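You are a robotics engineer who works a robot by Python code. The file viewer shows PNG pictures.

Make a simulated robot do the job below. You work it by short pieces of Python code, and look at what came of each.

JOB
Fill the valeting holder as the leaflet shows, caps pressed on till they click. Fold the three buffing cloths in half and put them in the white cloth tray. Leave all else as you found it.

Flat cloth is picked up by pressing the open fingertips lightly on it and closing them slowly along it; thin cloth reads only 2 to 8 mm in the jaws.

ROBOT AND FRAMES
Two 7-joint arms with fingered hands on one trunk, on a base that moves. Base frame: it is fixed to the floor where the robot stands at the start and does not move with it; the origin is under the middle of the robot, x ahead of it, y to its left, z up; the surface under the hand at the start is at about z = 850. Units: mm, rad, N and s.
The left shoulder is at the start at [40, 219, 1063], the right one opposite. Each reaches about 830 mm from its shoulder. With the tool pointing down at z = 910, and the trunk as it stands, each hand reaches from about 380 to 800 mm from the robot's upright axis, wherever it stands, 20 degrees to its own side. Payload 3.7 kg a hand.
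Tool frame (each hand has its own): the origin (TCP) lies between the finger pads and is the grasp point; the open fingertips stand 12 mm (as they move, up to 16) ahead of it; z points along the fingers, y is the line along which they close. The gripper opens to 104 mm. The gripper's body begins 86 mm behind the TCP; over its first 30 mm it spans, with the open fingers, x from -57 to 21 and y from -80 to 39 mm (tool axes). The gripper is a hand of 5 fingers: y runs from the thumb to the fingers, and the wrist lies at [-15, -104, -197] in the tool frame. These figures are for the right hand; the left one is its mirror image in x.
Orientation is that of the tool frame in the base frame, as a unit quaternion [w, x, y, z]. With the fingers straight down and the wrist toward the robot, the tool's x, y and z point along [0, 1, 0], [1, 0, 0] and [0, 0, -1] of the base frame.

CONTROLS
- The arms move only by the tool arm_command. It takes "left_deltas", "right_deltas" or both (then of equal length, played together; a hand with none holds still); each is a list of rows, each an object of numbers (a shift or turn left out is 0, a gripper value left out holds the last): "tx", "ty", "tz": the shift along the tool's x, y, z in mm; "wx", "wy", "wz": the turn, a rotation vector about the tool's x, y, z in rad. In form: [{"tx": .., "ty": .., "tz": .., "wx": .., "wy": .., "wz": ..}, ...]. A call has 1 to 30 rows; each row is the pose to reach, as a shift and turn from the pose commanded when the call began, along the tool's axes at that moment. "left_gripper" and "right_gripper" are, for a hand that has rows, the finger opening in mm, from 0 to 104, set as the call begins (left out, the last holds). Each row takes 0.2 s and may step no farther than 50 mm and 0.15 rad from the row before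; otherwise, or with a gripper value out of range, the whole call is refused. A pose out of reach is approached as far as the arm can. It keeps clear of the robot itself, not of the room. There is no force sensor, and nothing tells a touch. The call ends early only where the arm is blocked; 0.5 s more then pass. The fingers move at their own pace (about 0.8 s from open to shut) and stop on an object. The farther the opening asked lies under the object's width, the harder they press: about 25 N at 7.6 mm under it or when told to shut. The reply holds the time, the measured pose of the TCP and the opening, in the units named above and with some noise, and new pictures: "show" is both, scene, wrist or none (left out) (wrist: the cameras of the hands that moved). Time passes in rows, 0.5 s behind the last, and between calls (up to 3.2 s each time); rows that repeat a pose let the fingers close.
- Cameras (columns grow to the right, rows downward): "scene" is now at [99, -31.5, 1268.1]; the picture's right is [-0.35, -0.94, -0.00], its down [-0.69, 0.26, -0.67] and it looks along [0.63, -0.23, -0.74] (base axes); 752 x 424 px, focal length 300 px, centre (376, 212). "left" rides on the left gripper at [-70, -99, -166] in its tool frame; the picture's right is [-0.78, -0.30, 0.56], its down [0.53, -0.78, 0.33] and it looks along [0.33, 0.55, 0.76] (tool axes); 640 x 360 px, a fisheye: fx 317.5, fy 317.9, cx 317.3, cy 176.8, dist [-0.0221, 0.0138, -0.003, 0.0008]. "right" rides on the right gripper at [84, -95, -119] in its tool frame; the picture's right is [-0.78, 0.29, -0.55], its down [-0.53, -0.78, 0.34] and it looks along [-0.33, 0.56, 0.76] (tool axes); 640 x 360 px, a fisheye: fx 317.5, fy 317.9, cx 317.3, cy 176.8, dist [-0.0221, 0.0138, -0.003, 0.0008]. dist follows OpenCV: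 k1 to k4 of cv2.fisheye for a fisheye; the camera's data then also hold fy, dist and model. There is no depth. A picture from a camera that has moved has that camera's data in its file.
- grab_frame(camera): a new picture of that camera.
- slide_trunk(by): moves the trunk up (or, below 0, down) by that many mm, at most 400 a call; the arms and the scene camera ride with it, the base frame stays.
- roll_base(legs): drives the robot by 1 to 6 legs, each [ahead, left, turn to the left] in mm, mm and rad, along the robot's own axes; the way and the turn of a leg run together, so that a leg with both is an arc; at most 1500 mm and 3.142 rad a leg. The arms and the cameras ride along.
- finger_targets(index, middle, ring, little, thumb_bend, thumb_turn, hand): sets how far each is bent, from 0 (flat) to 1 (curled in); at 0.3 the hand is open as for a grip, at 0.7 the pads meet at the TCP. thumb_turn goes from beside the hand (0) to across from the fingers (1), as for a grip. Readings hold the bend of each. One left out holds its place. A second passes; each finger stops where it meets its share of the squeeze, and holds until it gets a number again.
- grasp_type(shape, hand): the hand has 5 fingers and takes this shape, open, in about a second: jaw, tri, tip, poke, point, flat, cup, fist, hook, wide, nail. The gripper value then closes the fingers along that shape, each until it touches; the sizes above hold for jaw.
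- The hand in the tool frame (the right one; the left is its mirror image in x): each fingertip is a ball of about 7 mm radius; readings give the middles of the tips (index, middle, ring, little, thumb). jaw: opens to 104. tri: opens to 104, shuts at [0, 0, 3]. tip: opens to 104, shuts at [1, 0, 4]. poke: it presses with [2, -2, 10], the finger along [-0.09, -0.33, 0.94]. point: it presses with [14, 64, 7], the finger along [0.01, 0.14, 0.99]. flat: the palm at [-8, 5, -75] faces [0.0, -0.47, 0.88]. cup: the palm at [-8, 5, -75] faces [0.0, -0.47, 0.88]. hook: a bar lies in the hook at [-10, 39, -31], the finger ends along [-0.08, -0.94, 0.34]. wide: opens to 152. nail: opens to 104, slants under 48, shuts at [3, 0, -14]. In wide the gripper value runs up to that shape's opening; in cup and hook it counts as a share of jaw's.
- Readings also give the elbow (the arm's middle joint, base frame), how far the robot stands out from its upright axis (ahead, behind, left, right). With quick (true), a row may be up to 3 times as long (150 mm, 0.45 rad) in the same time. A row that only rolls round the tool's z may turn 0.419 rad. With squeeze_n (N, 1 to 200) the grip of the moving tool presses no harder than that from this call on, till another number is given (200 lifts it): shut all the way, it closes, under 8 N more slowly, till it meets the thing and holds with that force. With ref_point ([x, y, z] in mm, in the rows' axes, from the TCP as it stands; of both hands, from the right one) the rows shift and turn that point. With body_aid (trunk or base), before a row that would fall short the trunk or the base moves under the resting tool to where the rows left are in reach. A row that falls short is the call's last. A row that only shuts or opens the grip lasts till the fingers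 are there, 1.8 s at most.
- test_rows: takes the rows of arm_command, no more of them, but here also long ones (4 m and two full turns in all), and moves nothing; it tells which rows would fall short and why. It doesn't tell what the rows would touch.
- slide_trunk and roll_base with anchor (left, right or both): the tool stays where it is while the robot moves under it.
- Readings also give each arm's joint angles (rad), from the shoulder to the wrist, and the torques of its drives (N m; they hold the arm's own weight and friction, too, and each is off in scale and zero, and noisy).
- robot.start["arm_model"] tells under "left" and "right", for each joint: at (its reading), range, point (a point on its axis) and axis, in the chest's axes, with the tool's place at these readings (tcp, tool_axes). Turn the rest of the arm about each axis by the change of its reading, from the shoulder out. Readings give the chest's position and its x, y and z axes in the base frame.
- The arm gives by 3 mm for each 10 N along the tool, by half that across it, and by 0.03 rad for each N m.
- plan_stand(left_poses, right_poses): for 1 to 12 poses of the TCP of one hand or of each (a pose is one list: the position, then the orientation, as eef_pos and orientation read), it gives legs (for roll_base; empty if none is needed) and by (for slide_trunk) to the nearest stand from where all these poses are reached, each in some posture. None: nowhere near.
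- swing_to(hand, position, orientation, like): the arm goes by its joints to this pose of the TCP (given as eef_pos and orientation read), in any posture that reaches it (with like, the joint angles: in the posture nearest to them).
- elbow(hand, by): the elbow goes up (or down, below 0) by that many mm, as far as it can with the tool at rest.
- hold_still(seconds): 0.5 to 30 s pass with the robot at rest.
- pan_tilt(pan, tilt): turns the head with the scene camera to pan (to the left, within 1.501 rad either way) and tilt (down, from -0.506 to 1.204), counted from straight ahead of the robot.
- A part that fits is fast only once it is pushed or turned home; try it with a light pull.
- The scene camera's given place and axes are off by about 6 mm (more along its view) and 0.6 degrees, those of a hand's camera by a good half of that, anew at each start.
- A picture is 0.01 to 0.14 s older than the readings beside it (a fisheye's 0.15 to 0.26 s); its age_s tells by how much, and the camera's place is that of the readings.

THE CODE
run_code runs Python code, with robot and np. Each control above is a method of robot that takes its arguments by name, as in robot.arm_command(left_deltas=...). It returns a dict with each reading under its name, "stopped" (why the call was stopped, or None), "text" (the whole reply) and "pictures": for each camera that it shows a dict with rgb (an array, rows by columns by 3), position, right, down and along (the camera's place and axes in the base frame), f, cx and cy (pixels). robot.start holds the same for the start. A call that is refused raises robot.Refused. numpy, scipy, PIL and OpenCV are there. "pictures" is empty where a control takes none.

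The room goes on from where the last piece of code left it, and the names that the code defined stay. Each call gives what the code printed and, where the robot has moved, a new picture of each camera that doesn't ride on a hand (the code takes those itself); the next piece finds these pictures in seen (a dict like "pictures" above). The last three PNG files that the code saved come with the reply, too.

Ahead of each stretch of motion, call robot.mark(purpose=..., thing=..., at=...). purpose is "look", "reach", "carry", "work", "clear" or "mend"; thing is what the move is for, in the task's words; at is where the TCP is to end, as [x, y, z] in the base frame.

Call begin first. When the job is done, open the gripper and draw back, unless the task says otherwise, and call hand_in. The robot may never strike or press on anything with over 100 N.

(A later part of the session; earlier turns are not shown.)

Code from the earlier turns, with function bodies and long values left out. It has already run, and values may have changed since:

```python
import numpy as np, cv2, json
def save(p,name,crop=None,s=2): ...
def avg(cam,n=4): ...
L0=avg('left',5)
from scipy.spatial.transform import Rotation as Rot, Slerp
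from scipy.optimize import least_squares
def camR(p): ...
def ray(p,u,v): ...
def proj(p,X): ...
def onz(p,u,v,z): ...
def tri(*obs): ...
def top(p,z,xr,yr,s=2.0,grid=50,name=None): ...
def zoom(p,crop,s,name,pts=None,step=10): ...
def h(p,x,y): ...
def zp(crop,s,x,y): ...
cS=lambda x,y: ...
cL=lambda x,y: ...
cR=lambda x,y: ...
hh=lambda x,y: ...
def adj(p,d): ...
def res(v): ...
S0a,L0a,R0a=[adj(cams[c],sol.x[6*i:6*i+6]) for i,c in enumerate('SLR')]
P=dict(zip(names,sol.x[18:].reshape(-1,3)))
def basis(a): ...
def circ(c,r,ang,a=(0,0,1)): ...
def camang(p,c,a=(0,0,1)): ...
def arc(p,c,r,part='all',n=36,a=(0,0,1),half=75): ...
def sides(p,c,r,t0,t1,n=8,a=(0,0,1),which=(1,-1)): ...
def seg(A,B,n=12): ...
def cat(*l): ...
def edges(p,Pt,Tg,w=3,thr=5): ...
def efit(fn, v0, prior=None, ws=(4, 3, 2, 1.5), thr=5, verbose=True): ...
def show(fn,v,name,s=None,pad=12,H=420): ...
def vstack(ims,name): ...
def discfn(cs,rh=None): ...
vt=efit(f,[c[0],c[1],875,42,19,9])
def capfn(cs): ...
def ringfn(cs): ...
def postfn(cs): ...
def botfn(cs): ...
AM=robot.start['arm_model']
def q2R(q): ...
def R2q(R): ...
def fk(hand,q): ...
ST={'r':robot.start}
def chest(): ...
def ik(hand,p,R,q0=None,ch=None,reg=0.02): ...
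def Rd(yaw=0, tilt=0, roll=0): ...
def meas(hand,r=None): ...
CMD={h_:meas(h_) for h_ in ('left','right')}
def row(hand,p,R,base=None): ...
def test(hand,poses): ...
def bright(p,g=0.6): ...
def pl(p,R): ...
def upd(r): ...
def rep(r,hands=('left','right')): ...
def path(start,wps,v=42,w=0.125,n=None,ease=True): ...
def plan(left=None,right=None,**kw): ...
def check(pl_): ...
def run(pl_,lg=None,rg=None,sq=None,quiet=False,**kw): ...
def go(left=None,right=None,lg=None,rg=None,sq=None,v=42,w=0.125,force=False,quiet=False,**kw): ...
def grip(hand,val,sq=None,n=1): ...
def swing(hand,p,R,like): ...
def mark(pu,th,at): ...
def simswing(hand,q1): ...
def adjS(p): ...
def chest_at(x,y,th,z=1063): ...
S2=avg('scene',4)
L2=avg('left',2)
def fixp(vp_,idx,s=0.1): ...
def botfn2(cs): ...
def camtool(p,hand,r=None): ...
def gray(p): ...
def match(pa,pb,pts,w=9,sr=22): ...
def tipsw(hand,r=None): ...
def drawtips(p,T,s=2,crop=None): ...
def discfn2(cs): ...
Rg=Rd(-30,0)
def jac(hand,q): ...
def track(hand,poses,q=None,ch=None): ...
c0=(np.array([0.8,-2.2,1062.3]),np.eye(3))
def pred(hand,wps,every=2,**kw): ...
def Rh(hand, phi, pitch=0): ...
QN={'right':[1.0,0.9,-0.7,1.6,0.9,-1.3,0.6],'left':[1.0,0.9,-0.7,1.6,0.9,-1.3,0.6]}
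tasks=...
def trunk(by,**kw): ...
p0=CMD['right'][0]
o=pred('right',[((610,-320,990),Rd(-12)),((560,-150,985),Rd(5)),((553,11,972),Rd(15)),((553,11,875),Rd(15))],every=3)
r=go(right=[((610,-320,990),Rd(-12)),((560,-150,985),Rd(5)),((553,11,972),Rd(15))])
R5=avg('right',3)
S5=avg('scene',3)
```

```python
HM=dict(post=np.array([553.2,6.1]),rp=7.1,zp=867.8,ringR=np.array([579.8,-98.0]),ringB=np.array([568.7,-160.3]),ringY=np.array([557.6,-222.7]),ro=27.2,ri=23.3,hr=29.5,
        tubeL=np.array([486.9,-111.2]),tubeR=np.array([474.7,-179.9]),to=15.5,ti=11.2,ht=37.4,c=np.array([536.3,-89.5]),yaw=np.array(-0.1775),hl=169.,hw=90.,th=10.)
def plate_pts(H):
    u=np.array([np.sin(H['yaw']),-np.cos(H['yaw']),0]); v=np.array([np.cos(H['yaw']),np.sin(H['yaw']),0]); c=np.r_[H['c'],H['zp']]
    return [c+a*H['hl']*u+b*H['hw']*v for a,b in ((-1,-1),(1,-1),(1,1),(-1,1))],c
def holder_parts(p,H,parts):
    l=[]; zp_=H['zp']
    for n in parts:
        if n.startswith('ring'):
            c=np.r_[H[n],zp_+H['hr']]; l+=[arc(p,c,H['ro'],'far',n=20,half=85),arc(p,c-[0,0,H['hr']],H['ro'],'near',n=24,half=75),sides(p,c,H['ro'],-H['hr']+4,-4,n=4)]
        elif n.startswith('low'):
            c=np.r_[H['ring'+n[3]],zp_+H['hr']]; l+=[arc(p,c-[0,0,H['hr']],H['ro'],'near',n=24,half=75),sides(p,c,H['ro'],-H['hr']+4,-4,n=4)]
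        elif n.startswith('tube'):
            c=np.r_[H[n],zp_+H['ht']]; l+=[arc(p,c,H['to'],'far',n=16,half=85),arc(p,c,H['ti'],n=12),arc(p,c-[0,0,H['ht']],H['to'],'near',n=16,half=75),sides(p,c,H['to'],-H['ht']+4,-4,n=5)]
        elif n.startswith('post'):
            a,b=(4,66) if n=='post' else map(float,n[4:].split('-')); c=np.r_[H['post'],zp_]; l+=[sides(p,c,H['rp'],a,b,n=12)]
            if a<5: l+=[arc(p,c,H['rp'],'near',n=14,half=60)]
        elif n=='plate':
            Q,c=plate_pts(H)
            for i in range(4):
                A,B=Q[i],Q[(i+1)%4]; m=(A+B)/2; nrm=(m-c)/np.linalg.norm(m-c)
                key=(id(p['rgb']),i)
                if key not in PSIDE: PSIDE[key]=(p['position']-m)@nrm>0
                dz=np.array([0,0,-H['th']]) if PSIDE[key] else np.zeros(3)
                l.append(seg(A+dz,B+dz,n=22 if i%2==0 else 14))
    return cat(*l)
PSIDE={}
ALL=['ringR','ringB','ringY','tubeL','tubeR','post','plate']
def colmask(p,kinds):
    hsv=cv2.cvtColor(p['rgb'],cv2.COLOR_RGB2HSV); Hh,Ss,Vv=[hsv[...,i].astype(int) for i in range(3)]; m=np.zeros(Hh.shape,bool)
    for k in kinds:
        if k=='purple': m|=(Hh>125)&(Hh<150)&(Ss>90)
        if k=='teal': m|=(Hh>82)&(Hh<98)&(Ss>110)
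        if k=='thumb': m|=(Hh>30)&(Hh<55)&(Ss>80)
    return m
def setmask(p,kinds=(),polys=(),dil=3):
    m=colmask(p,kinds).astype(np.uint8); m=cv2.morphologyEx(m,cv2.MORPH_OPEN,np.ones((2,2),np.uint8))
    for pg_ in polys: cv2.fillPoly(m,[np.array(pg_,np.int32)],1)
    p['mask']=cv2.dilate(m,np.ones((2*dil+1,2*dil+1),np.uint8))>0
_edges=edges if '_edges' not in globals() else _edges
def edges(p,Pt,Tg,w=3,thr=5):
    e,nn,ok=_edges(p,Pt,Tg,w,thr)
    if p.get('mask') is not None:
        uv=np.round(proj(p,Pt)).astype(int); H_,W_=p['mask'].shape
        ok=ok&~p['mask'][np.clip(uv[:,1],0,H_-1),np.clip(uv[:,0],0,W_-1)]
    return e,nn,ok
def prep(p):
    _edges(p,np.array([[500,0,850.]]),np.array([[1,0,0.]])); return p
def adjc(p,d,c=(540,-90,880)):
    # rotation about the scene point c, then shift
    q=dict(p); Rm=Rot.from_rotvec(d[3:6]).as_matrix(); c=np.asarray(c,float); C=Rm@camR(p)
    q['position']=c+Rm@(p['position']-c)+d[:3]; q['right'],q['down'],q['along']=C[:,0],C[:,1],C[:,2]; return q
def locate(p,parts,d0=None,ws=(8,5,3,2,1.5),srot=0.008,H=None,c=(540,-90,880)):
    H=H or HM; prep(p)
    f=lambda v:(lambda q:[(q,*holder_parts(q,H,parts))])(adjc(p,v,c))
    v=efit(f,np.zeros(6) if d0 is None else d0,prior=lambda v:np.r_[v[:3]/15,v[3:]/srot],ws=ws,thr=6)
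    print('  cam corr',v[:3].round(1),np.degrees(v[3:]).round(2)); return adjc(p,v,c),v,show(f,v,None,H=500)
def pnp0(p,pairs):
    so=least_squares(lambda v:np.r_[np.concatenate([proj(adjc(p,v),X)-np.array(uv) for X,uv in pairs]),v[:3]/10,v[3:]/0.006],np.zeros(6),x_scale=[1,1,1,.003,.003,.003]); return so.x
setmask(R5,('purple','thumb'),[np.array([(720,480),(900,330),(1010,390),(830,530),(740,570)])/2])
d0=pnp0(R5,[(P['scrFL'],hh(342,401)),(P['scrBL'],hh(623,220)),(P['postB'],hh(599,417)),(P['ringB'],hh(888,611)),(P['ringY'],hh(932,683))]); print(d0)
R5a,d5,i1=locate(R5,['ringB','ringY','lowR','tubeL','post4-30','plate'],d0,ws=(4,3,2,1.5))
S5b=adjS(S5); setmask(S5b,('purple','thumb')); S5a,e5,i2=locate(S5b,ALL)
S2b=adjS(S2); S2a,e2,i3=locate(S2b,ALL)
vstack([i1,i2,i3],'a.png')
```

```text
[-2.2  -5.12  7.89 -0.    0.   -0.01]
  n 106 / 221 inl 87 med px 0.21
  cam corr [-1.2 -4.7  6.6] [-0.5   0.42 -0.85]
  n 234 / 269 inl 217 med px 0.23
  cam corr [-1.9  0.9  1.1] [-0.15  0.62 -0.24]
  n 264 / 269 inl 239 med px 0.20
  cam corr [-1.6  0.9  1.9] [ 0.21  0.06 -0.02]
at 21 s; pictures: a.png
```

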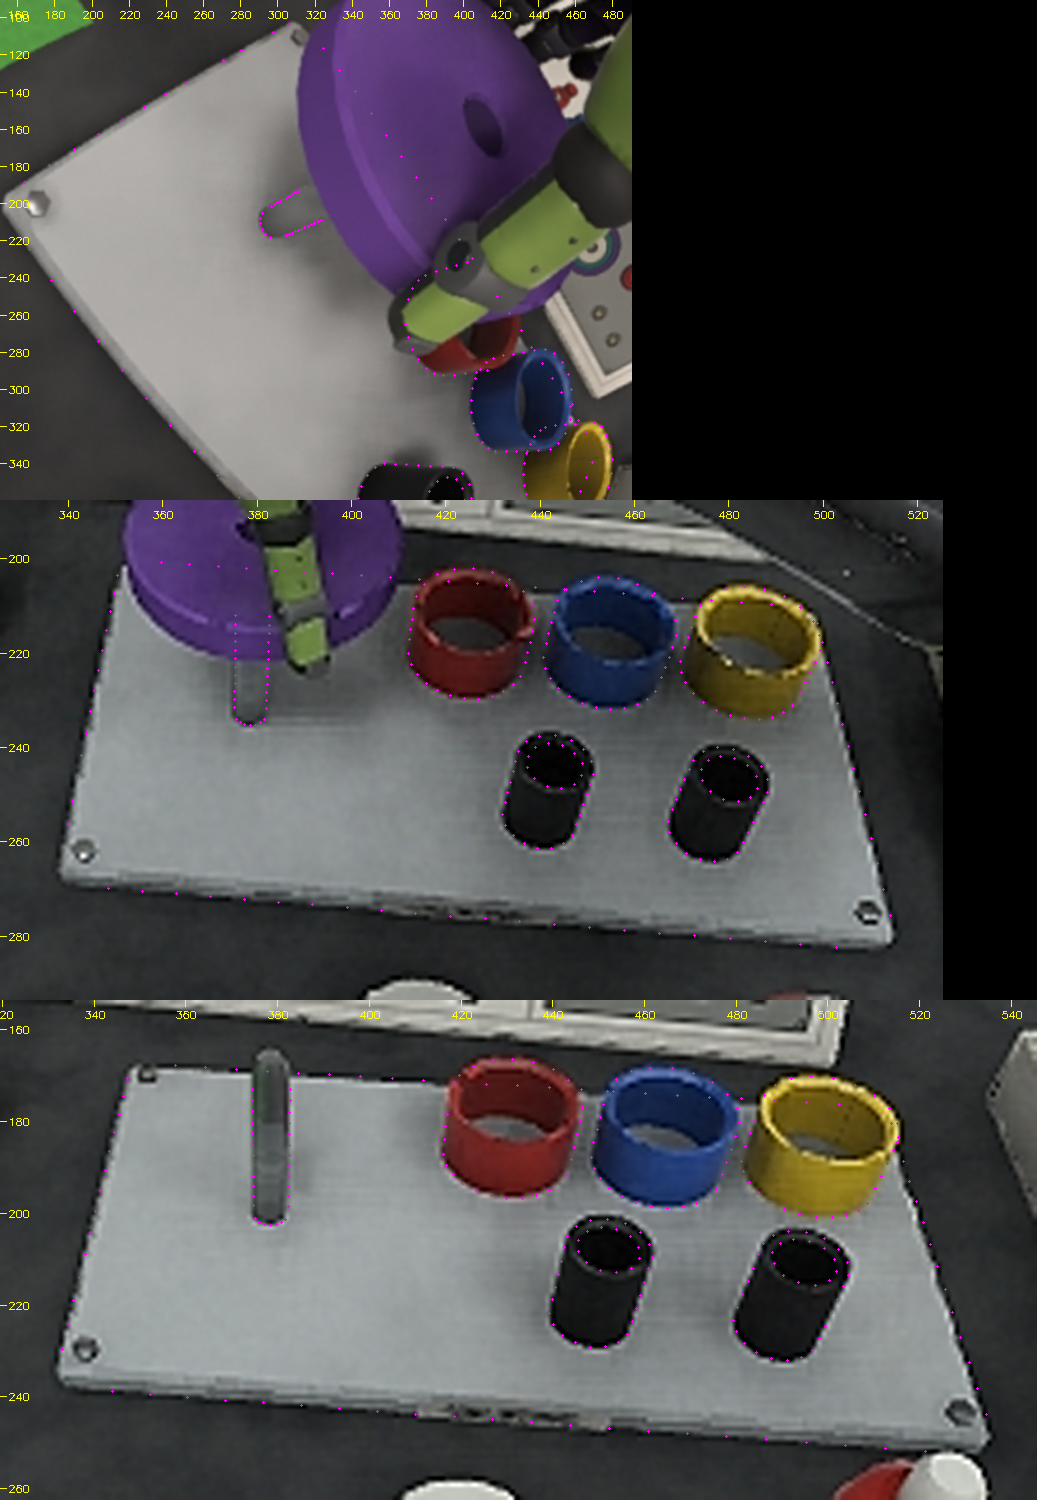

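```python
def joint(views,keys,ws=(2,1.5,1.5)):
    global HM
    base=np.concatenate([np.atleast_1d(HM[k]).astype(float) for k in keys]); nb=len(base)
    def un(v):
        H=dict(HM); i=0
        for k in keys:
            n=np.size(HM[k]); H[k]=v[i:i+n].copy() if n>1 else float(v[i]); i+=n
        return H
    def f(v):
        H=un(v); o=[]
        for j,(p,parts) in enumerate(views):
            q=adjc(p,v[nb+6*j:nb+6*j+6]); o.append((q,*holder_parts(q,H,parts)))
        return o
    sc=np.concatenate([np.full(np.size(HM[k]),0.01 if k=='yaw' else 2.) for k in keys])
    v=efit(f,np.r_[base,np.zeros(6*len(views))],prior=lambda v:np.r_[(v[:nb]-base)/sc,v[nb:]/np.tile([3,3,3,.005,.005,.005],len(views))],ws=ws,thr=6)
    HM=un(v); print({k:np.round(HM[k],2).tolist() for k in HM})
    return [adjc(p,v[nb+6*j:nb+6*j+6]) for j,(p,_) in enumerate(views)]
setmask(L0a,('thumb',),[np.array([(0,0),(480,0),(650,240),(770,600),(620,620),(0,720)])/2])
for p in (S0a,L0a,R0a): prep(p)
pr5=['ringB','ringY','lowR','tubeL','post4-30','plate']
S0a,L0a,R0a,S2a,S5a,R5a=joint([(S0a,ALL),(L0a,ALL),(R0a,[a for a in ALL if a!='post']),(S2a,ALL),(S5a,ALL),(R5a,pr5)],['post','rp','ringR','ringB','ringY','ro','hr','tubeL','tubeR','to','ti','ht','c','yaw','hl','hw','th'])
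def axv(ax,ay): a=np.array([ax,ay,1.]); return a/np.linalg.norm(a)
def discfn3(cs):
    def fn(v):
        x,y,zt,ax,ay,r,hgt,rh,ch=v; a=axv(ax,ay); c=np.array([x,y,zt]); o=[]
        for p in cs:
            d=p['position']-c; el=np.degrees(np.arcsin(d@a/np.linalg.norm(d)))
            key=(id(p['rgb']),'el'); PSIDE.setdefault(key,el); el=PSIDE[key]
            l=[arc(p,c-ch*a,r,'near',n=40,half=85,a=a),arc(p,c,rh,n=24,a=a),arc(p,c-hgt*a,r,'near',n=40,half=60,a=a)]
            l.append(arc(p,c,r-ch,'far',n=40,half=60,a=a) if el<48 else arc(p,c-ch*a,r,'far',n=40,half=80,a=a))
            o.append((p,*cat(*l)))
        return o
    return fn
thumb5=np.array([(720,480),(780,420),(900,340),(940,260),(1010,390),(830,530),(740,570)])/2
setmask(R5a,('thumb',),[thumb5]); setmask(S5a,('thumb',),dil=2)
c=tri((R5a,*hh(822,317)),(S5a,*zp((280,60),4,408,537))); print(c)
f=discfn3([R5a,S5a]); vd=efit(f,[*c[0],0,0,55.1,16,8.6,2],prior=lambda v:(v[5:]-[55.1,16,8.6,2])/[1,1,.5,1],ws=(6,4,3,2,1.5)); print(vd,np.degrees(vd[3:5]))
a=axv(*vd[3:5]); bot=vd[:3]-16*a; print('hole bottom',bot,'post',HM['post'])
show(f,vd,'a.png',H=700)
```

```text
n 1268 / 1535 inl 1190 med px 0.16
{'post': [553.13, 6.38], 'rp': 7.25, 'zp': 867.8, 'ringR': [580.28, -97.71], 'ringB': [568.97, -160.2], 'ringY': [557.69, -222.98], 'ro': 26.64, 'ri': 23.3, 'hr': 30.51, 'tubeL': [486.82, -111.26], 'tubeR': [474.5, -179.97], 'to': 15.43, 'ti': 11.25, 'ht': 37.87, 'c': [535.63, -89.5], 'yaw': -0.18, 'hl': 168.41, 'hw': 88.6, 'th': 10.87}
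(array([558.33,   1.18, 978.06]), [0.2, 0.2])
  n 121 / 168 inl 112 med px 0.26
[555.76   2.12 980.02   0.01   0.    55.04  16.27   8.7    0.31] [0.43 0.24]
hole bottom [555.64   2.06 964.02] post [553.13   6.38]
at 21 s; pictures: a.png
```

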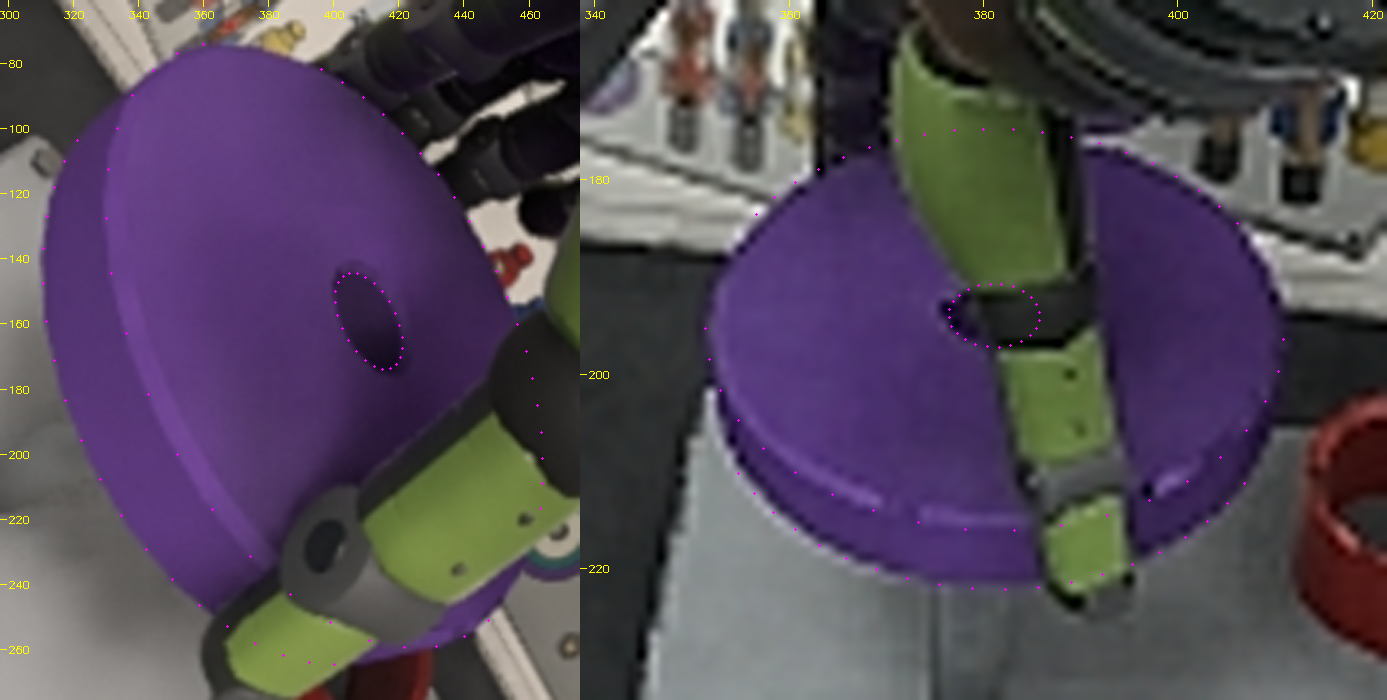

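```python
p0,Rp=CMD['right']; p1=p0+[-3.2,4.5,0]
r=go(right=[(p1+[0,0,-10],Rp),(p1+[0,0,-34],Rp)],v=12)
print(r['right_fingertips'])
R6=avg('right',2); save(R6,'b.png',crop=(240,30,560,330),s=3)
```

```text
t=22.0 stop=None
 right [550.2, 17.0, 938.3] err [0.4, 1.5, 0.3] rot [0.1, 0.1, -0.0] grip 103.6 q [0.87, 0.7, -0.82, 2.13, 0.64, -1.71, 0.97] chest z 1162.7
[[6.1, 61.1, 2.2], [-10.8, 58.0, 3.9], [-28.0, 56.7, 1.1], [-43.1, 55.0, -15.8], [0.1, -61.9, 0.5]]
at 22 s; pictures: scene, b.png
```

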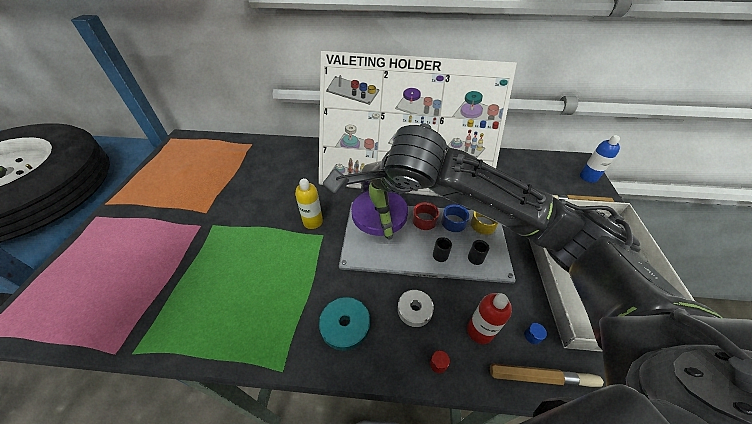

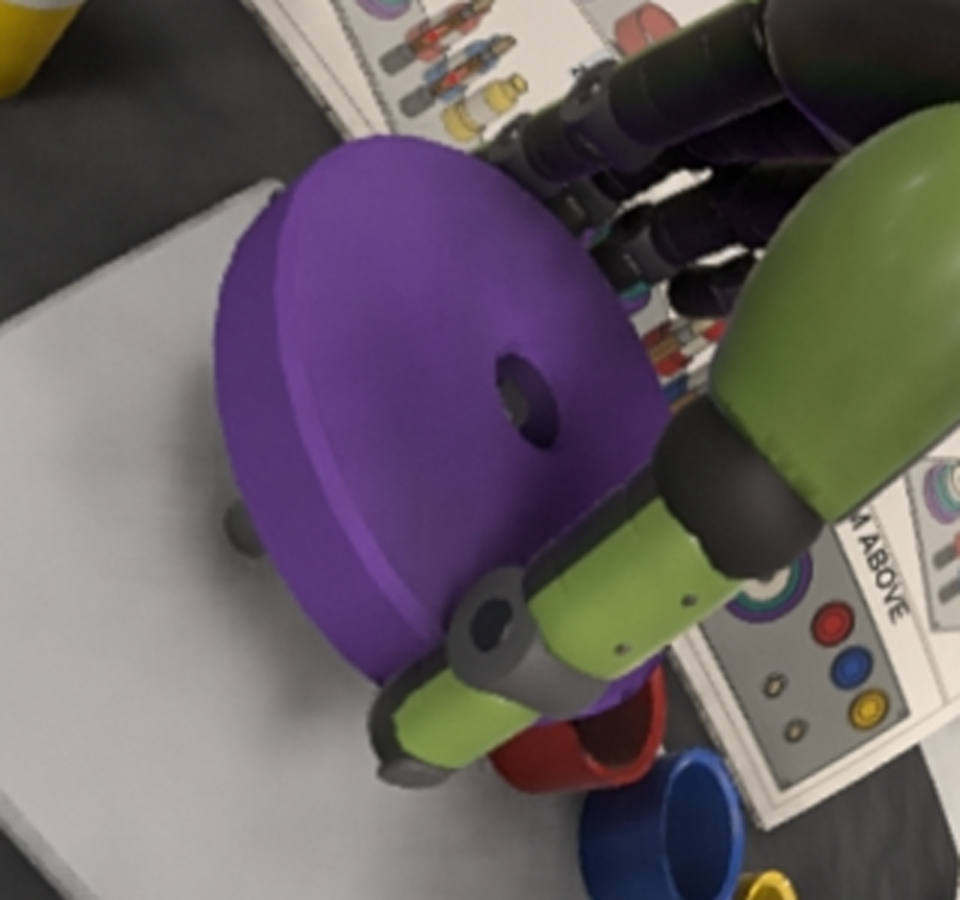

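```python
p2=p1+[0,0,-94]
r=go(right=[(p2,Rp)],v=18)
print(r['right_fingertips'])
assert r['right_eef_pos'][2]<p2[2]+4
mark('clear','purple disc',(520,-60,1010))
r=grip('right',126)
r=go(right=[(p2+[0,0,85],Rp),((520,-70,1020),Rd(12))])
S6=avg('scene',2); save(S6,'a.png',crop=(280,160,560,300),s=5)
```

```text
t=23.3 stop=None
 right [550.5, 17.5, 878.9] err [0.7, 2.0, 0.9] rot [0.3, 0.2, -0.0] grip 103.7 q [0.76, 0.72, -0.89, 2.09, 0.52, -1.56, 0.99] chest z 1163.2
[[6.1, 61.1, 2.2], [-10.8, 58.0, 3.9], [-28.0, 56.7, 1.1], [-43.1, 55.0, -15.8], [0.1, -61.9, 0.5]]
t=24.7 stop=None
 right [549.5, 16.2, 877.6] err [-0.3, 0.7, -0.4] rot [-0.1, -0.1, -0.0] grip 126.0 q [0.75, 0.72, -0.89, 2.09, 0.52, -1.56, 0.99] chest z 1163.2
t=26.4 stop=None
 right [519.7, -68.9, 1019.7] err [-0.3, 1.1, -0.3] rot [-0.4, -0.1, 0.4] grip 126.1 q [1.03, 1.01, -0.72, 2.32, 1.0, -1.76, 1.03] chest z 1163.0
at 26 s; pictures: scene, a.png
```

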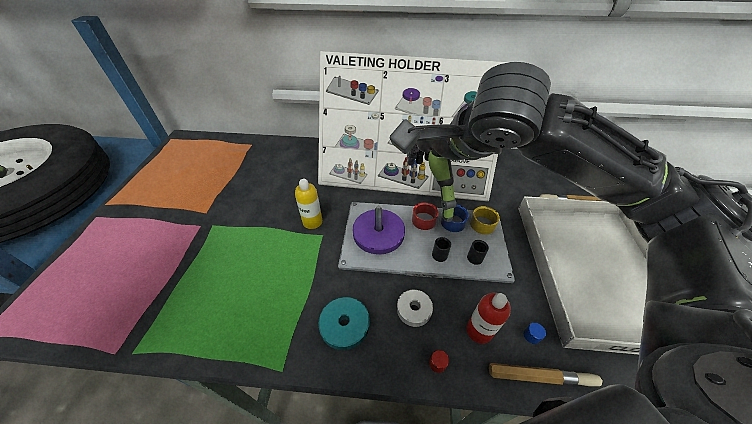

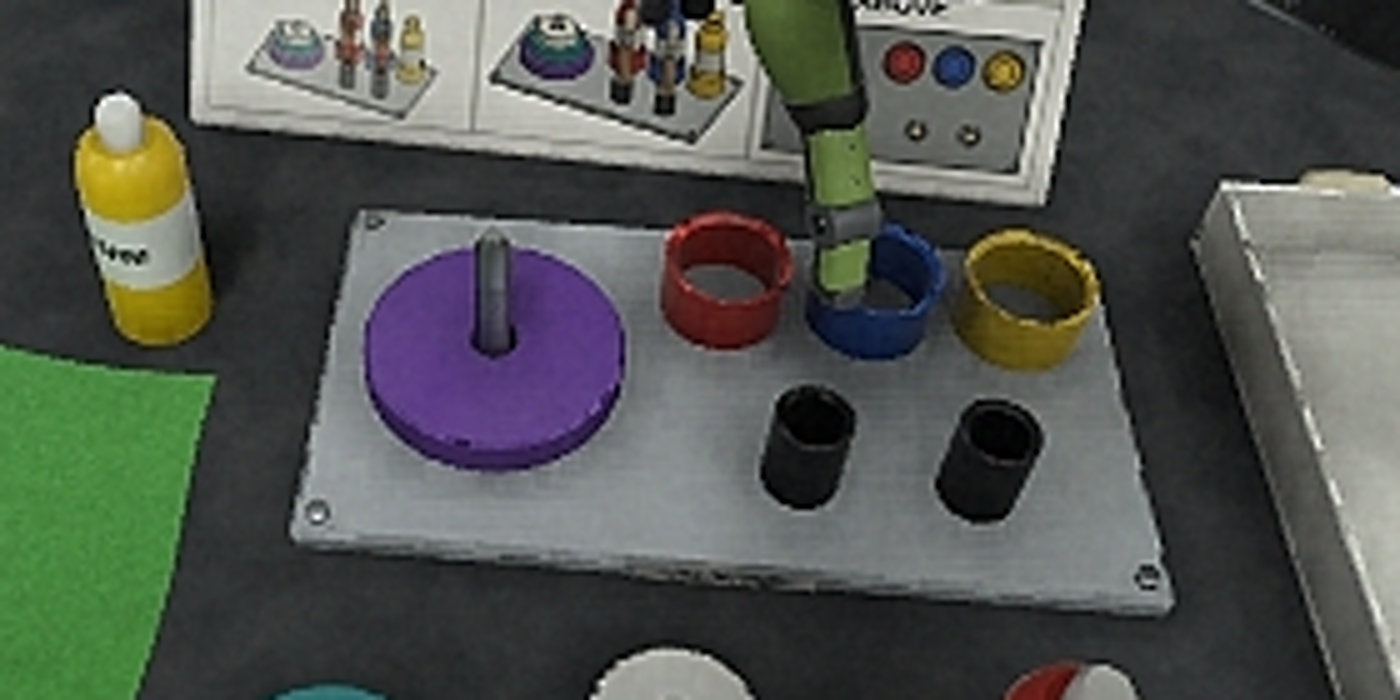

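```python
def roll_to(x,y,th,**kw):
    x0,y0,t0=ST['r']['robot x, y, heading']; dth=th-t0; m=t0+dth/2; d=np.array([x-x0,y-y0]); 
    k=1 if abs(dth)<1e-3 else (dth/2)/np.sin(dth/2)
    leg=[float(k*(d[0]*np.cos(m)+d[1]*np.sin(m))),float(k*(-d[0]*np.sin(m)+d[1]*np.cos(m))),float(dth)]
    r=upd(robot.roll_base(legs=[leg],**kw)); r=upd(r)
    for h_ in ('left','right'): CMD[h_]=meas(h_,r)
    print(leg,r['robot x, y, heading']); rep(r); return r
mark('reach','teal disc',(366,81,862))
r=roll_to(-25,-20,-0.10)
S7=avg('scene',3); S7a,e7,i=locate(adjS(S7),['ringR','ringB','ringY','tubeL','tubeR','plate']); vstack([i],'a.png')
f=discfn([S7a]); print('teal',efit(f,vt,prior=lambda v:(v[2:]-vt[2:])/0.1))
```

```text
[-79.55672198855453, -66.55099520066673, -0.357] [-23.5, -14.3, -0.103]
t=28.4 stop=None
 left [435.1, 236.3, 1161.4] err [0.0, 0.0, 0.0] rot [0.0, 0.0, 0.0] grip 103.7 q [1.69, 1.24, -1.01, 1.92, 1.67, -1.56, 0.29]
 right [373.1, -298.2, 1019.9] err [0.0, 0.0, 0.0] rot [0.0, 0.0, 0.0] grip 126.1 q [1.03, 1.02, -0.71, 2.32, 1.0, -1.76, 1.04] chest z 1163.0
  n 229 / 238 inl 221 med px 0.16
  cam corr [-1.3  0.3  1.6] [ 0.29 -0.02 -0.01]
  n 70 / 70 inl 70 med px 0.10
teal [366.77  82.07 873.23  42.84  15.32   8.92]
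at 28 s; pictures: scene, a.png
```

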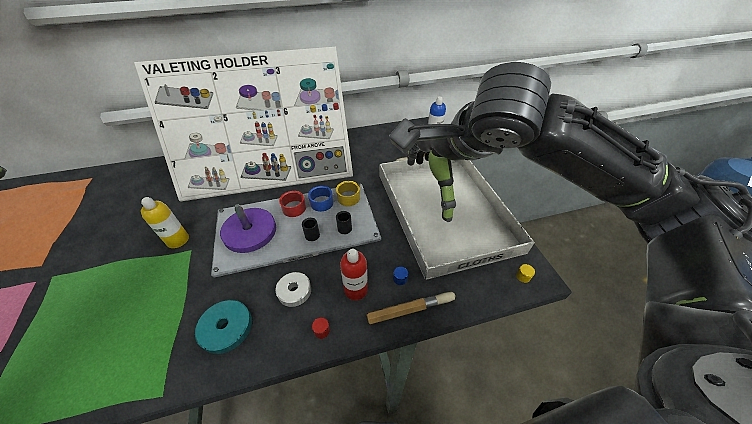

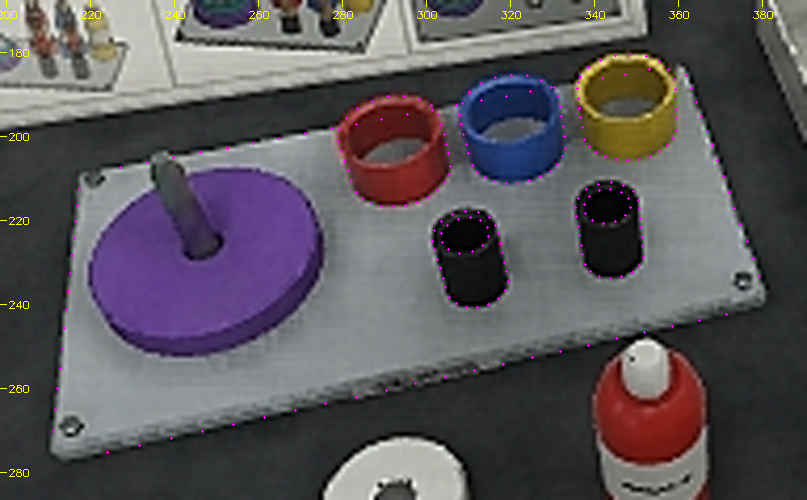

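```python
Rg=Rd(-32); pg=np.array([366.7,82,862])-4*Rg[:,0]
wp=[((385,130,980),Rd(-34)),(pg+[0,0,35],Rg)]
o=pred('left',wp+[(pg,Rg)],every=3)
r=go(left=wp)
L3=avg('left',3); setmask(L3,('thumb',))
def fitdisc(p,c0,dims,ws=(10,6,4,2,1.5),tiltsig=0.008,name='a.png'):
    f=discfn3(p if isinstance(p,list) else [p]); v=efit(f,[*c0,0,0,*dims],prior=lambda v:np.r_[v[3:5]/tiltsig,(v[5:]-dims)/[.02,.5,.4,.5]],ws=ws); print(v,np.degrees(v[3:5])); show(f,v,name,H=500); return v
DT=np.array([42.8,16,8.8,0.6])
v=fitdisc(L3,[366.7,82,869],DT)
vstack([drawtips(L3,tipsw('left'))],'b.png')
```

```text
[ 429.  225. 1141.] q [ 1.65  1.25 -1.03  1.99  1.64 -1.51  0.33] elbow [ 185.  479. 1182.] wrist [ 348.  292. 1339.] e 0.0
   [ 401.  166. 1041.] q [ 1.46  1.27 -1.15  2.27  1.42 -1.28  0.55] elbow [ 182.  482. 1158.] wrist [ 322.  236. 1238.] e 0.0
   [373. 100. 942.] q [ 1.26  1.1  -1.33  2.41  0.96 -1.22  0.89] elbow [ 223.  453. 1117.] wrist [ 294.  169. 1139.] e 0.0
   [365.  79. 862.] q [ 1.07  1.   -1.45  2.36  0.63 -1.16  1.01] elbow [ 232.  435. 1074.] wrist [ 284.  147. 1059.] e 0.0
t=31.1 stop=None
 left [365.3, 79.2, 896.7] err [0.7, 0.6, -0.3] rot [0.1, 0.1, 0.2] grip 103.7 q [1.12, 1.02, -1.37, 2.41, 0.74, -1.23, 0.98] chest z 1164.5
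  n 61 / 84 inl 58 med px 0.13
[367.75  83.11 876.48  -0.01  -0.    42.8   16.     8.7    0.46] [-0.38 -0.07]
at 31 s; pictures: scene, a.png, b.png
```

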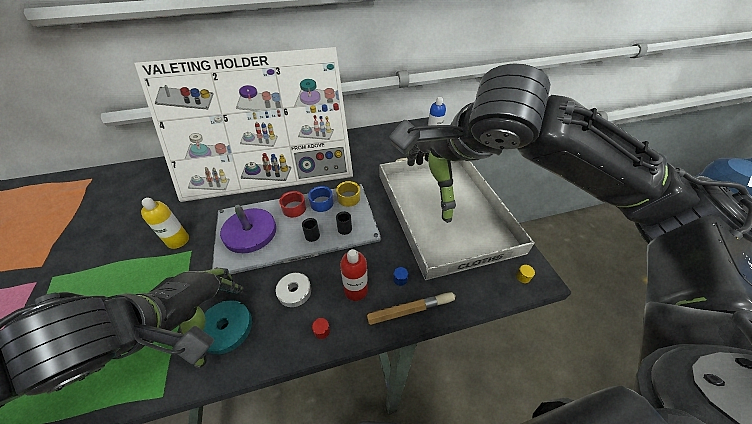

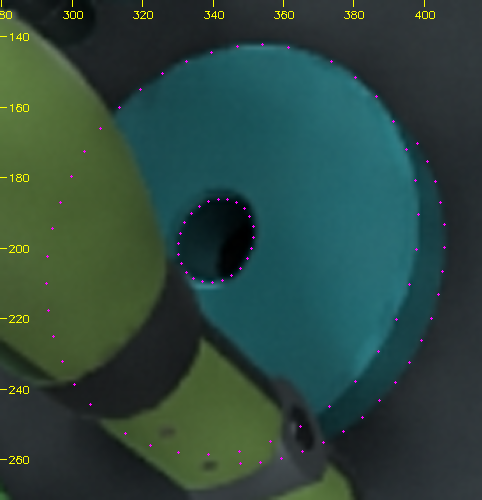

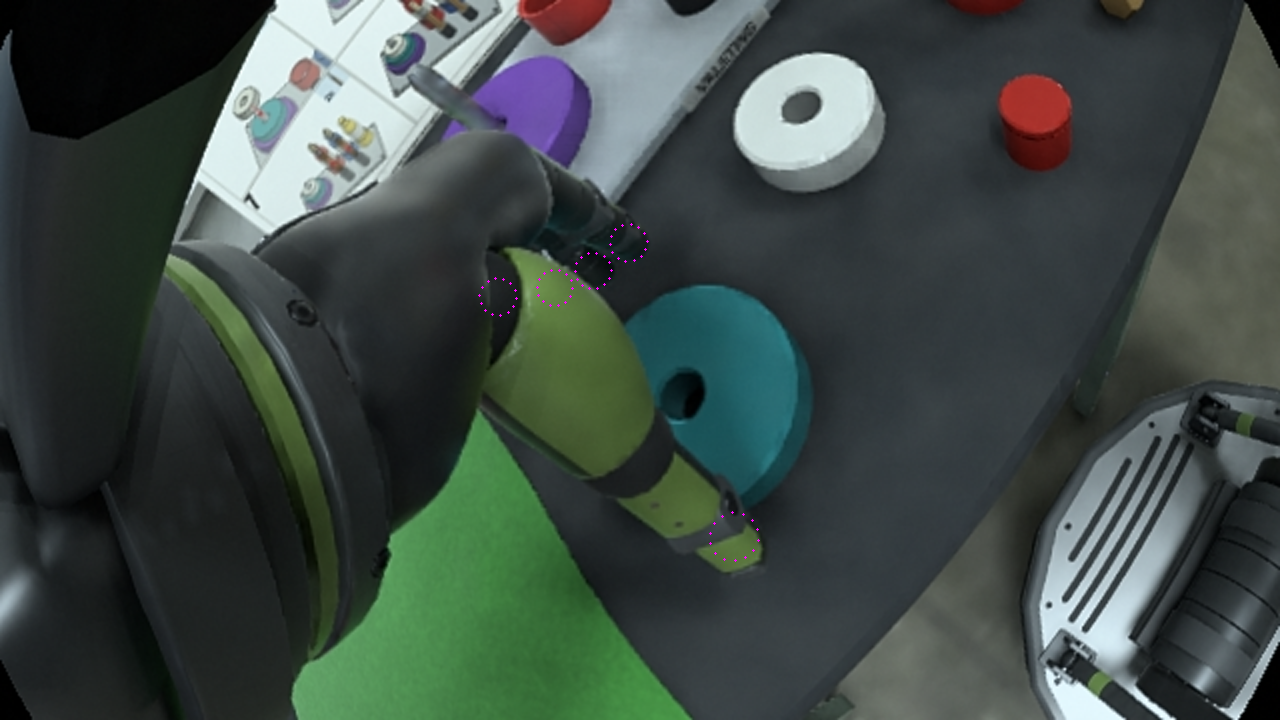

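```python
DW=np.array([31.1,16,8.8,0.6])
c=onz(L3,*hh(801,105),876); v_=fitdisc(L3,c,DW,name='a.png')
f=capfn([L3]); c=onz(L3,*hh(1036,105),882); print(efit(f,[*c,13.2,22],prior=lambda v:(v[3:]-[13.2,22])/[.05,.5],ws=(5,3,2)))
print(tri((L0,*hh(877,646)),(L3,*hh(801,105))), tri((L0,*cL(148,638)),(L3,*hh(417,73))))
print(tri((L2,1253/2*0+ (1253-640),421-360),(L3,*hh(683,395))))
```

```text
n 84 / 84 inl 84 med px 0.10
[385.28 -41.44 875.21  -0.01   0.    31.1   16.34   8.7    0.23] [-0.65  0.28]
  n 42 / 42 inl 41 med px 0.14
[292.32 -60.51 883.66  13.2   21.77]
(array([382.93, -43.88, 875.38]), [3.0, 3.0]) (array([553.62,   6.66, 947.51]), [1.9, 1.9])
(array([367.14,  83.03, 875.05]), [1.1, 1.1])
at 31 s; pictures: a.png
```

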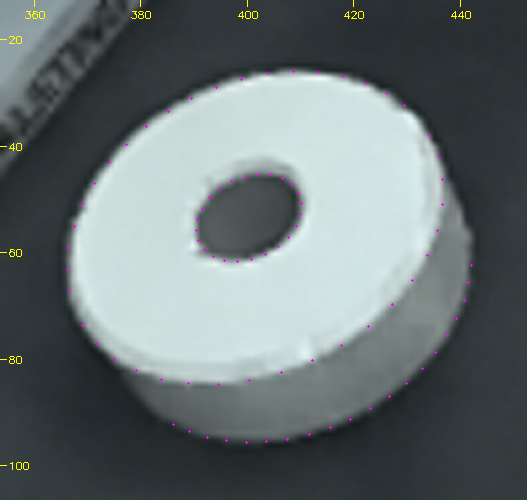

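```python
pg=np.array([367.3,83,872])-4*Rg[:,0]
r=go(left=[(pg,Rg)],v=15)
r=grip('left',74,sq=18); print(r['left_fingertips'])
assert r['left_grip_width']>77
mark('carry','teal disc',(552,3,896))
Rp=Rd(-22); ph=np.array([553.5,6.5,975])-4*Rp[:,0]
r=go(left=[(pg+[0,0,30],Rg),((450,48,975),Rd(-27)),(ph,Rp)]); print(r['left_fingertips'],r['left_elbow'])
L4=avg('left',3); S8=avg('scene',3); vstack([drawtips(L4,tipsw('left'))],'b.png'); zoom(S8,(180,140,400,300),5,'a.png')
```

```text
t=32.1 stop=None
 left [365.8, 80.0, 872.6] err [0.6, 0.4, 0.6] rot [0.1, 0.1, 0.2] grip 103.7 q [1.05, 1.01, -1.4, 2.38, 0.66, -1.18, 0.99] chest z 1164.5
t=33.4 stop=None
 left [365.7, 80.1, 872.4] err [0.5, 0.5, 0.4] rot [0.1, 0.1, 0.2] grip 81.6 q [1.05, 1.01, -1.4, 2.38, 0.66, -1.18, 0.99] chest z 1164.5
[[-5.7, 46.5, 3.5], [11.0, 48.3, 3.9], [28.3, 42.8, 0.3], [42.1, 43.8, -12.8], [-1.8, -46.0, 2.6]]
t=35.6 stop=None
 left [552.8, 2.7, 975.6] err [0.8, -0.1, 0.6] rot [0.3, 0.0, -0.2] grip 81.5 q [1.4, 0.55, -1.3, 1.66, 0.98, -1.31, 0.81] chest z 1162.7
[[-5.7, 46.5, 3.5], [11.0, 48.3, 3.9], [28.3, 42.8, 0.3], [42.1, 43.8, -12.8], [0.0, -47.2, 3.2]] [330.9, 314.8, 1122.0]
at 36 s; pictures: scene, b.png, a.png
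```

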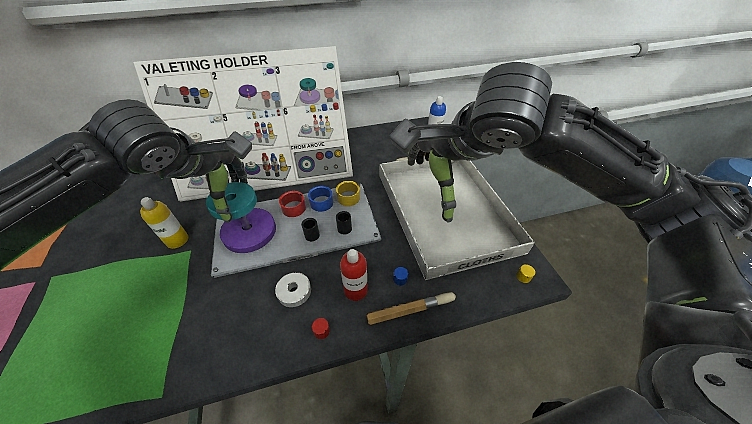

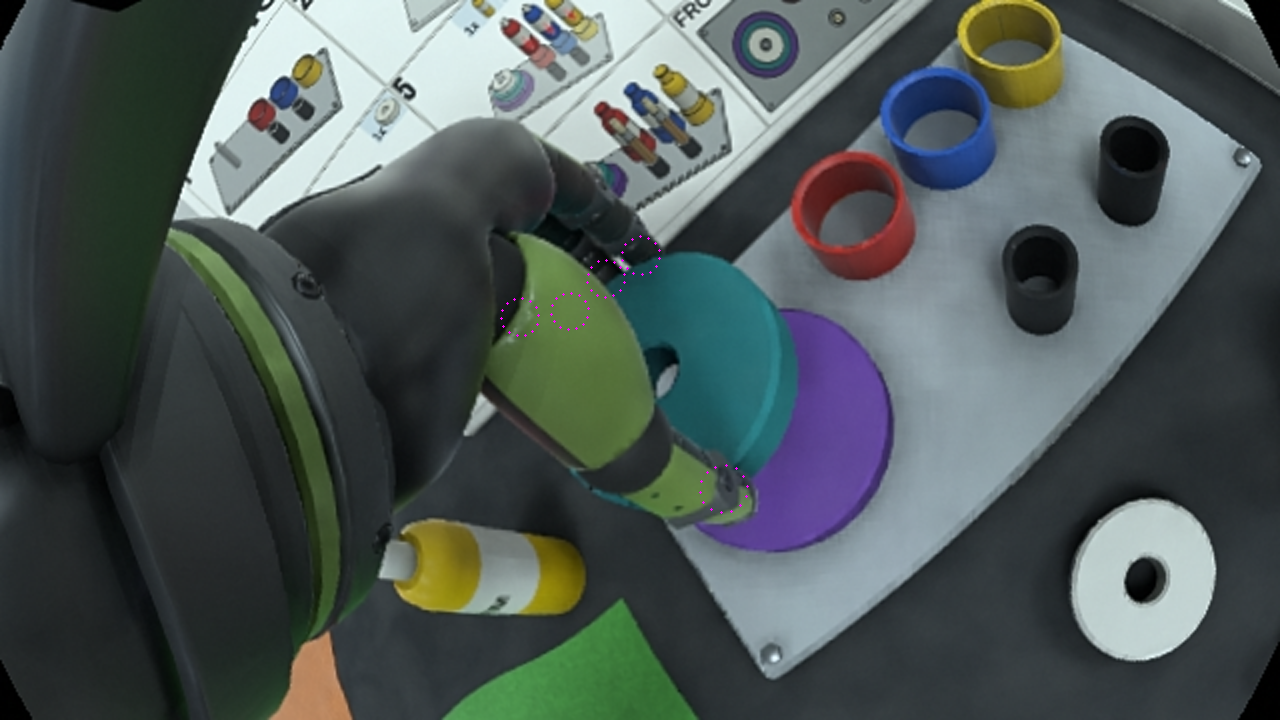

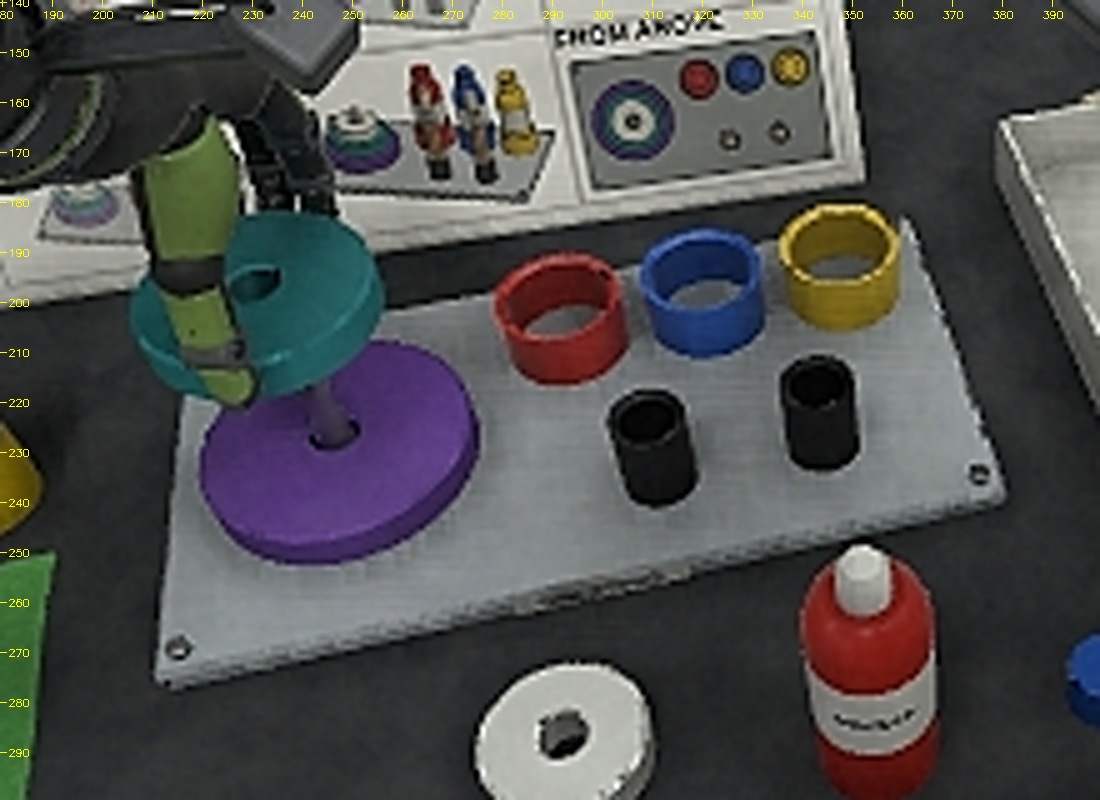

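```python
NP=['ringR','ringB','ringY','tubeL','tubeR','plate']
setmask(L4,('thumb','teal','purple'),[np.array([(0,0),(480,110),(660,240),(770,520),(600,540),(0,720)])/2])
d0=pnp0(L4,[(P['scrFL'],hh(771,656)),(P['scrFR'],hh(1243,157)),(P['ringR'],hh(847,202)),(P['tubeL'],hh(1040,257)),(P['ringY'],hh(1010,34))])
L4a,d4,i1=locate(L4,NP,d0,ws=(3,2,1.5))
S8b=adjS(S8); setmask(S8b,('thumb','teal','purple')); S8a,e8,i2=locate(S8b,NP+['post22-40'],e7,ws=(3,2,1.5)); vstack([np.hstack([i1,i2])],'b.png')
setmask(L4a,('thumb',),[np.array([(480,230),(600,280),(680,430),(740,470),(760,520),(660,520),(480,400)])/2]); setmask(S8a,('thumb',),dil=2)
c=tri((L4a,*hh(657,371)),(S8a,*zp((180,140),5,254,285))); print(c)
v=fitdisc([L4a,S8a],c[0],DT,ws=(4,3,2,1.5),tiltsig=0.05); print('bottom',v[:3]-16*axv(*v[3:5]),HM['post'])
```

```text
n 207 / 238 inl 176 med px 0.23
  cam corr [-0.6  0.8 -4.5] [ 0.3   0.48 -0.34]
  n 220 / 262 inl 210 med px 0.16
  cam corr [-1.3  0.2  1.5] [ 0.27 -0.08 -0.02]
(array([547.09,   7.  , 979.62]), [0.5, 0.5])
  n 106 / 168 inl 98 med px 0.18
[551.27   8.39 975.67  -0.    -0.03  42.8   16.41   8.8    0.59] [-0.2  -1.71]
bottom [551.32   8.87 959.68] [553.13   6.38]
at 36 s; pictures: b.png, a.png
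```

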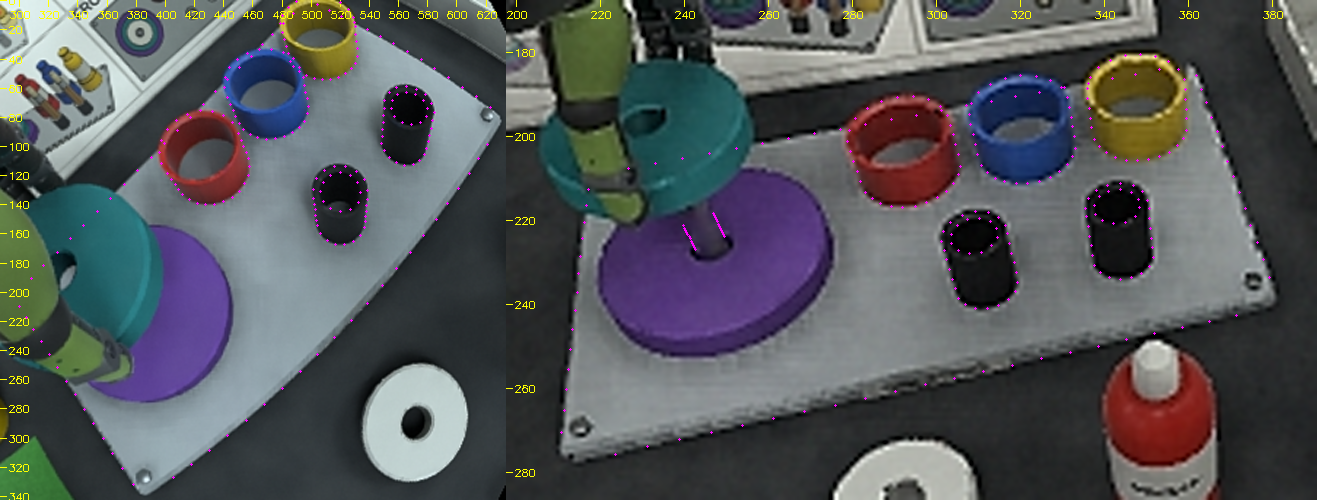

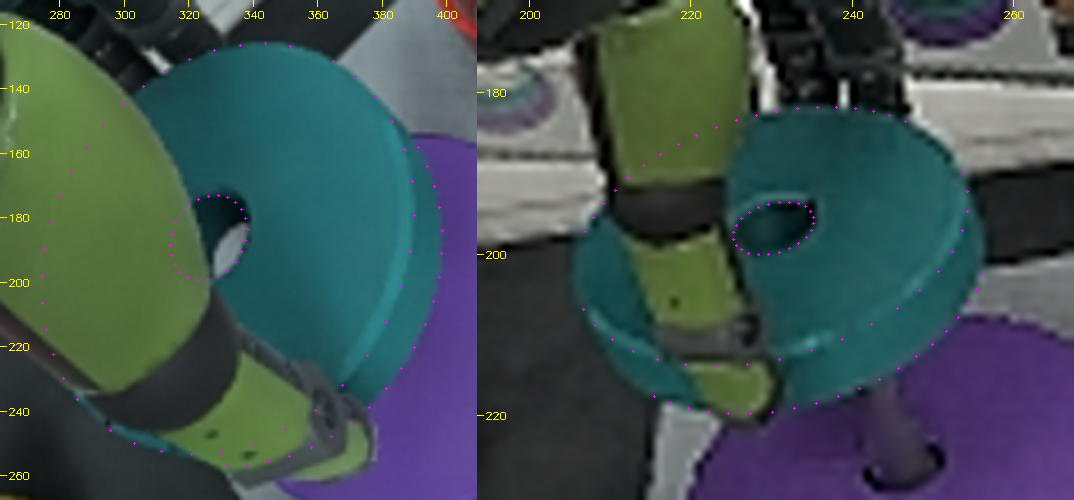

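```python
p0,Rp=CMD['left']; p1=p0+[1.8,-2.4,0]; p2=p1+[0,0,-74]
r=go(left=[(p1+[0,0,-8],Rp),(p2,Rp)],v=14)
print(r['left_fingertips'])
L5=avg('left',2); save(L5,'b.png',crop=(200,60,520,330),s=3)
```

```text
t=37.3 stop=None
 left [555.1, 0.4, 905.0] err [1.3, 0.0, 4.0] rot [0.0, -0.4, -0.2] grip 81.0 q [1.29, 0.55, -1.37, 1.63, 0.86, -1.18, 0.85] chest z 1162.7
[[-5.7, 46.5, 3.5], [11.0, 48.3, 3.9], [28.3, 42.8, 0.3], [42.1, 43.8, -12.8], [0.0, -47.2, 3.2]]
at 37 s; pictures: scene, b.png
```

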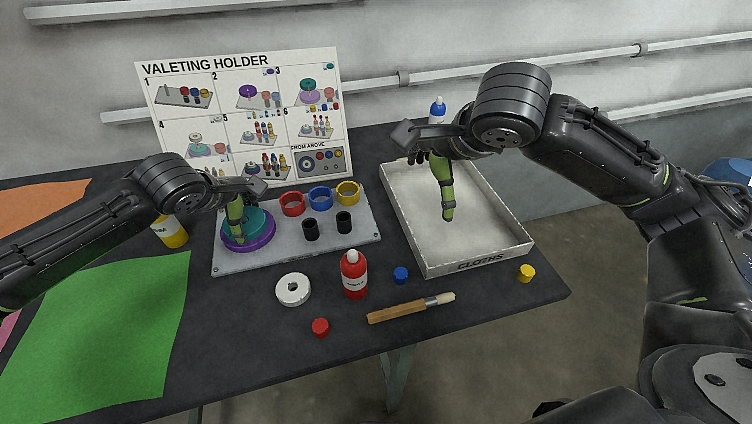

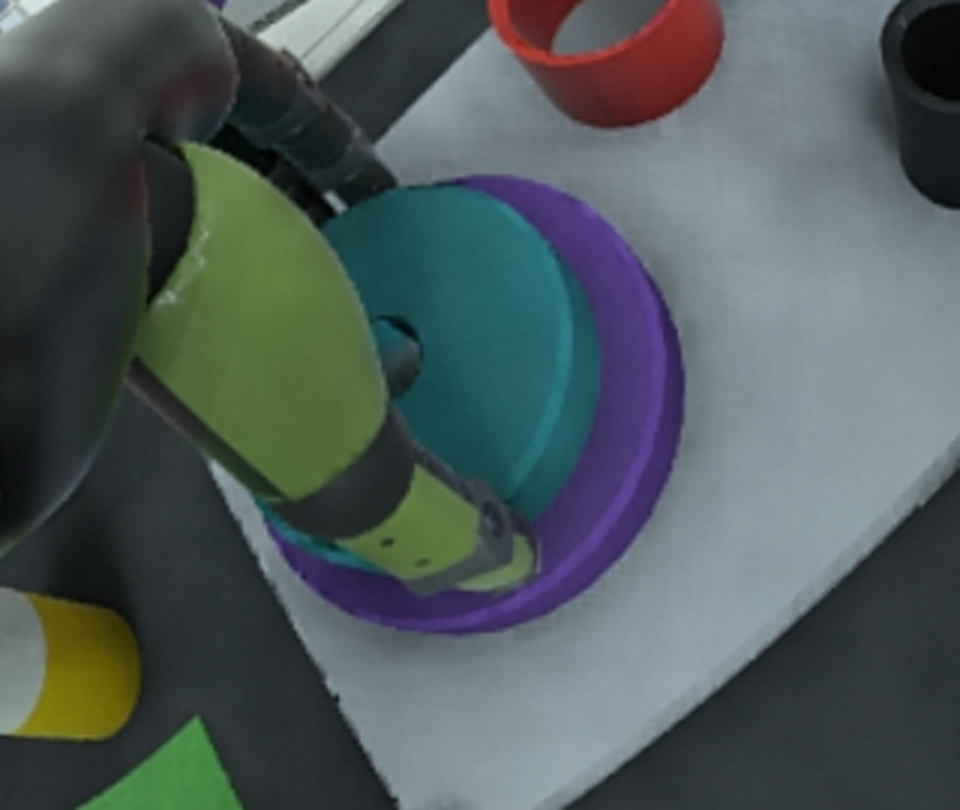

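```python
mark('clear','teal disc',p2+[0,0,70])
r=run({'left':[(p2+[0,0,4],Rp)]*2},lg=100)
Rg=Rd(-38); pg=np.array([385,-41.5,872])-3*Rg[:,0]
mark('reach','white disc',pg)
r=go(left=[(p2+[0,0,62],Rp),((480,-15,970),Rd(-29)),(pg+[6,0,60],Rg),(pg+[0,0,32],Rg)])
L6=avg('left',3); setmask(L6,('thumb',)); v=fitdisc(L6,[385,-41.5,875.3],DW); vstack([drawtips(L6,tipsw('left'))],'b.png')
```

```text
t=38.2 stop=None
 left [554.4, 0.3, 905.0] err [0.6, -0.1, 0.0] rot [0.1, -0.2, -0.2] grip 96.9 q [1.29, 0.55, -1.37, 1.63, 0.86, -1.18, 0.85] chest z 1162.8
t=40.2 stop=None
 left [383.3, -43.6, 903.9] err [0.1, 0.3, -0.1] rot [0.2, -0.2, -0.0] grip 97.8 q [1.23, 0.58, -1.43, 2.18, 0.76, -1.34, 1.03] chest z 1162.6
  n 65 / 84 inl 65 med px 0.14
[383.17 -42.16 875.38   0.    -0.01  31.1   16.15   8.68   0.59] [ 0.14 -0.34]
at 40 s; pictures: scene, a.png, b.png
```

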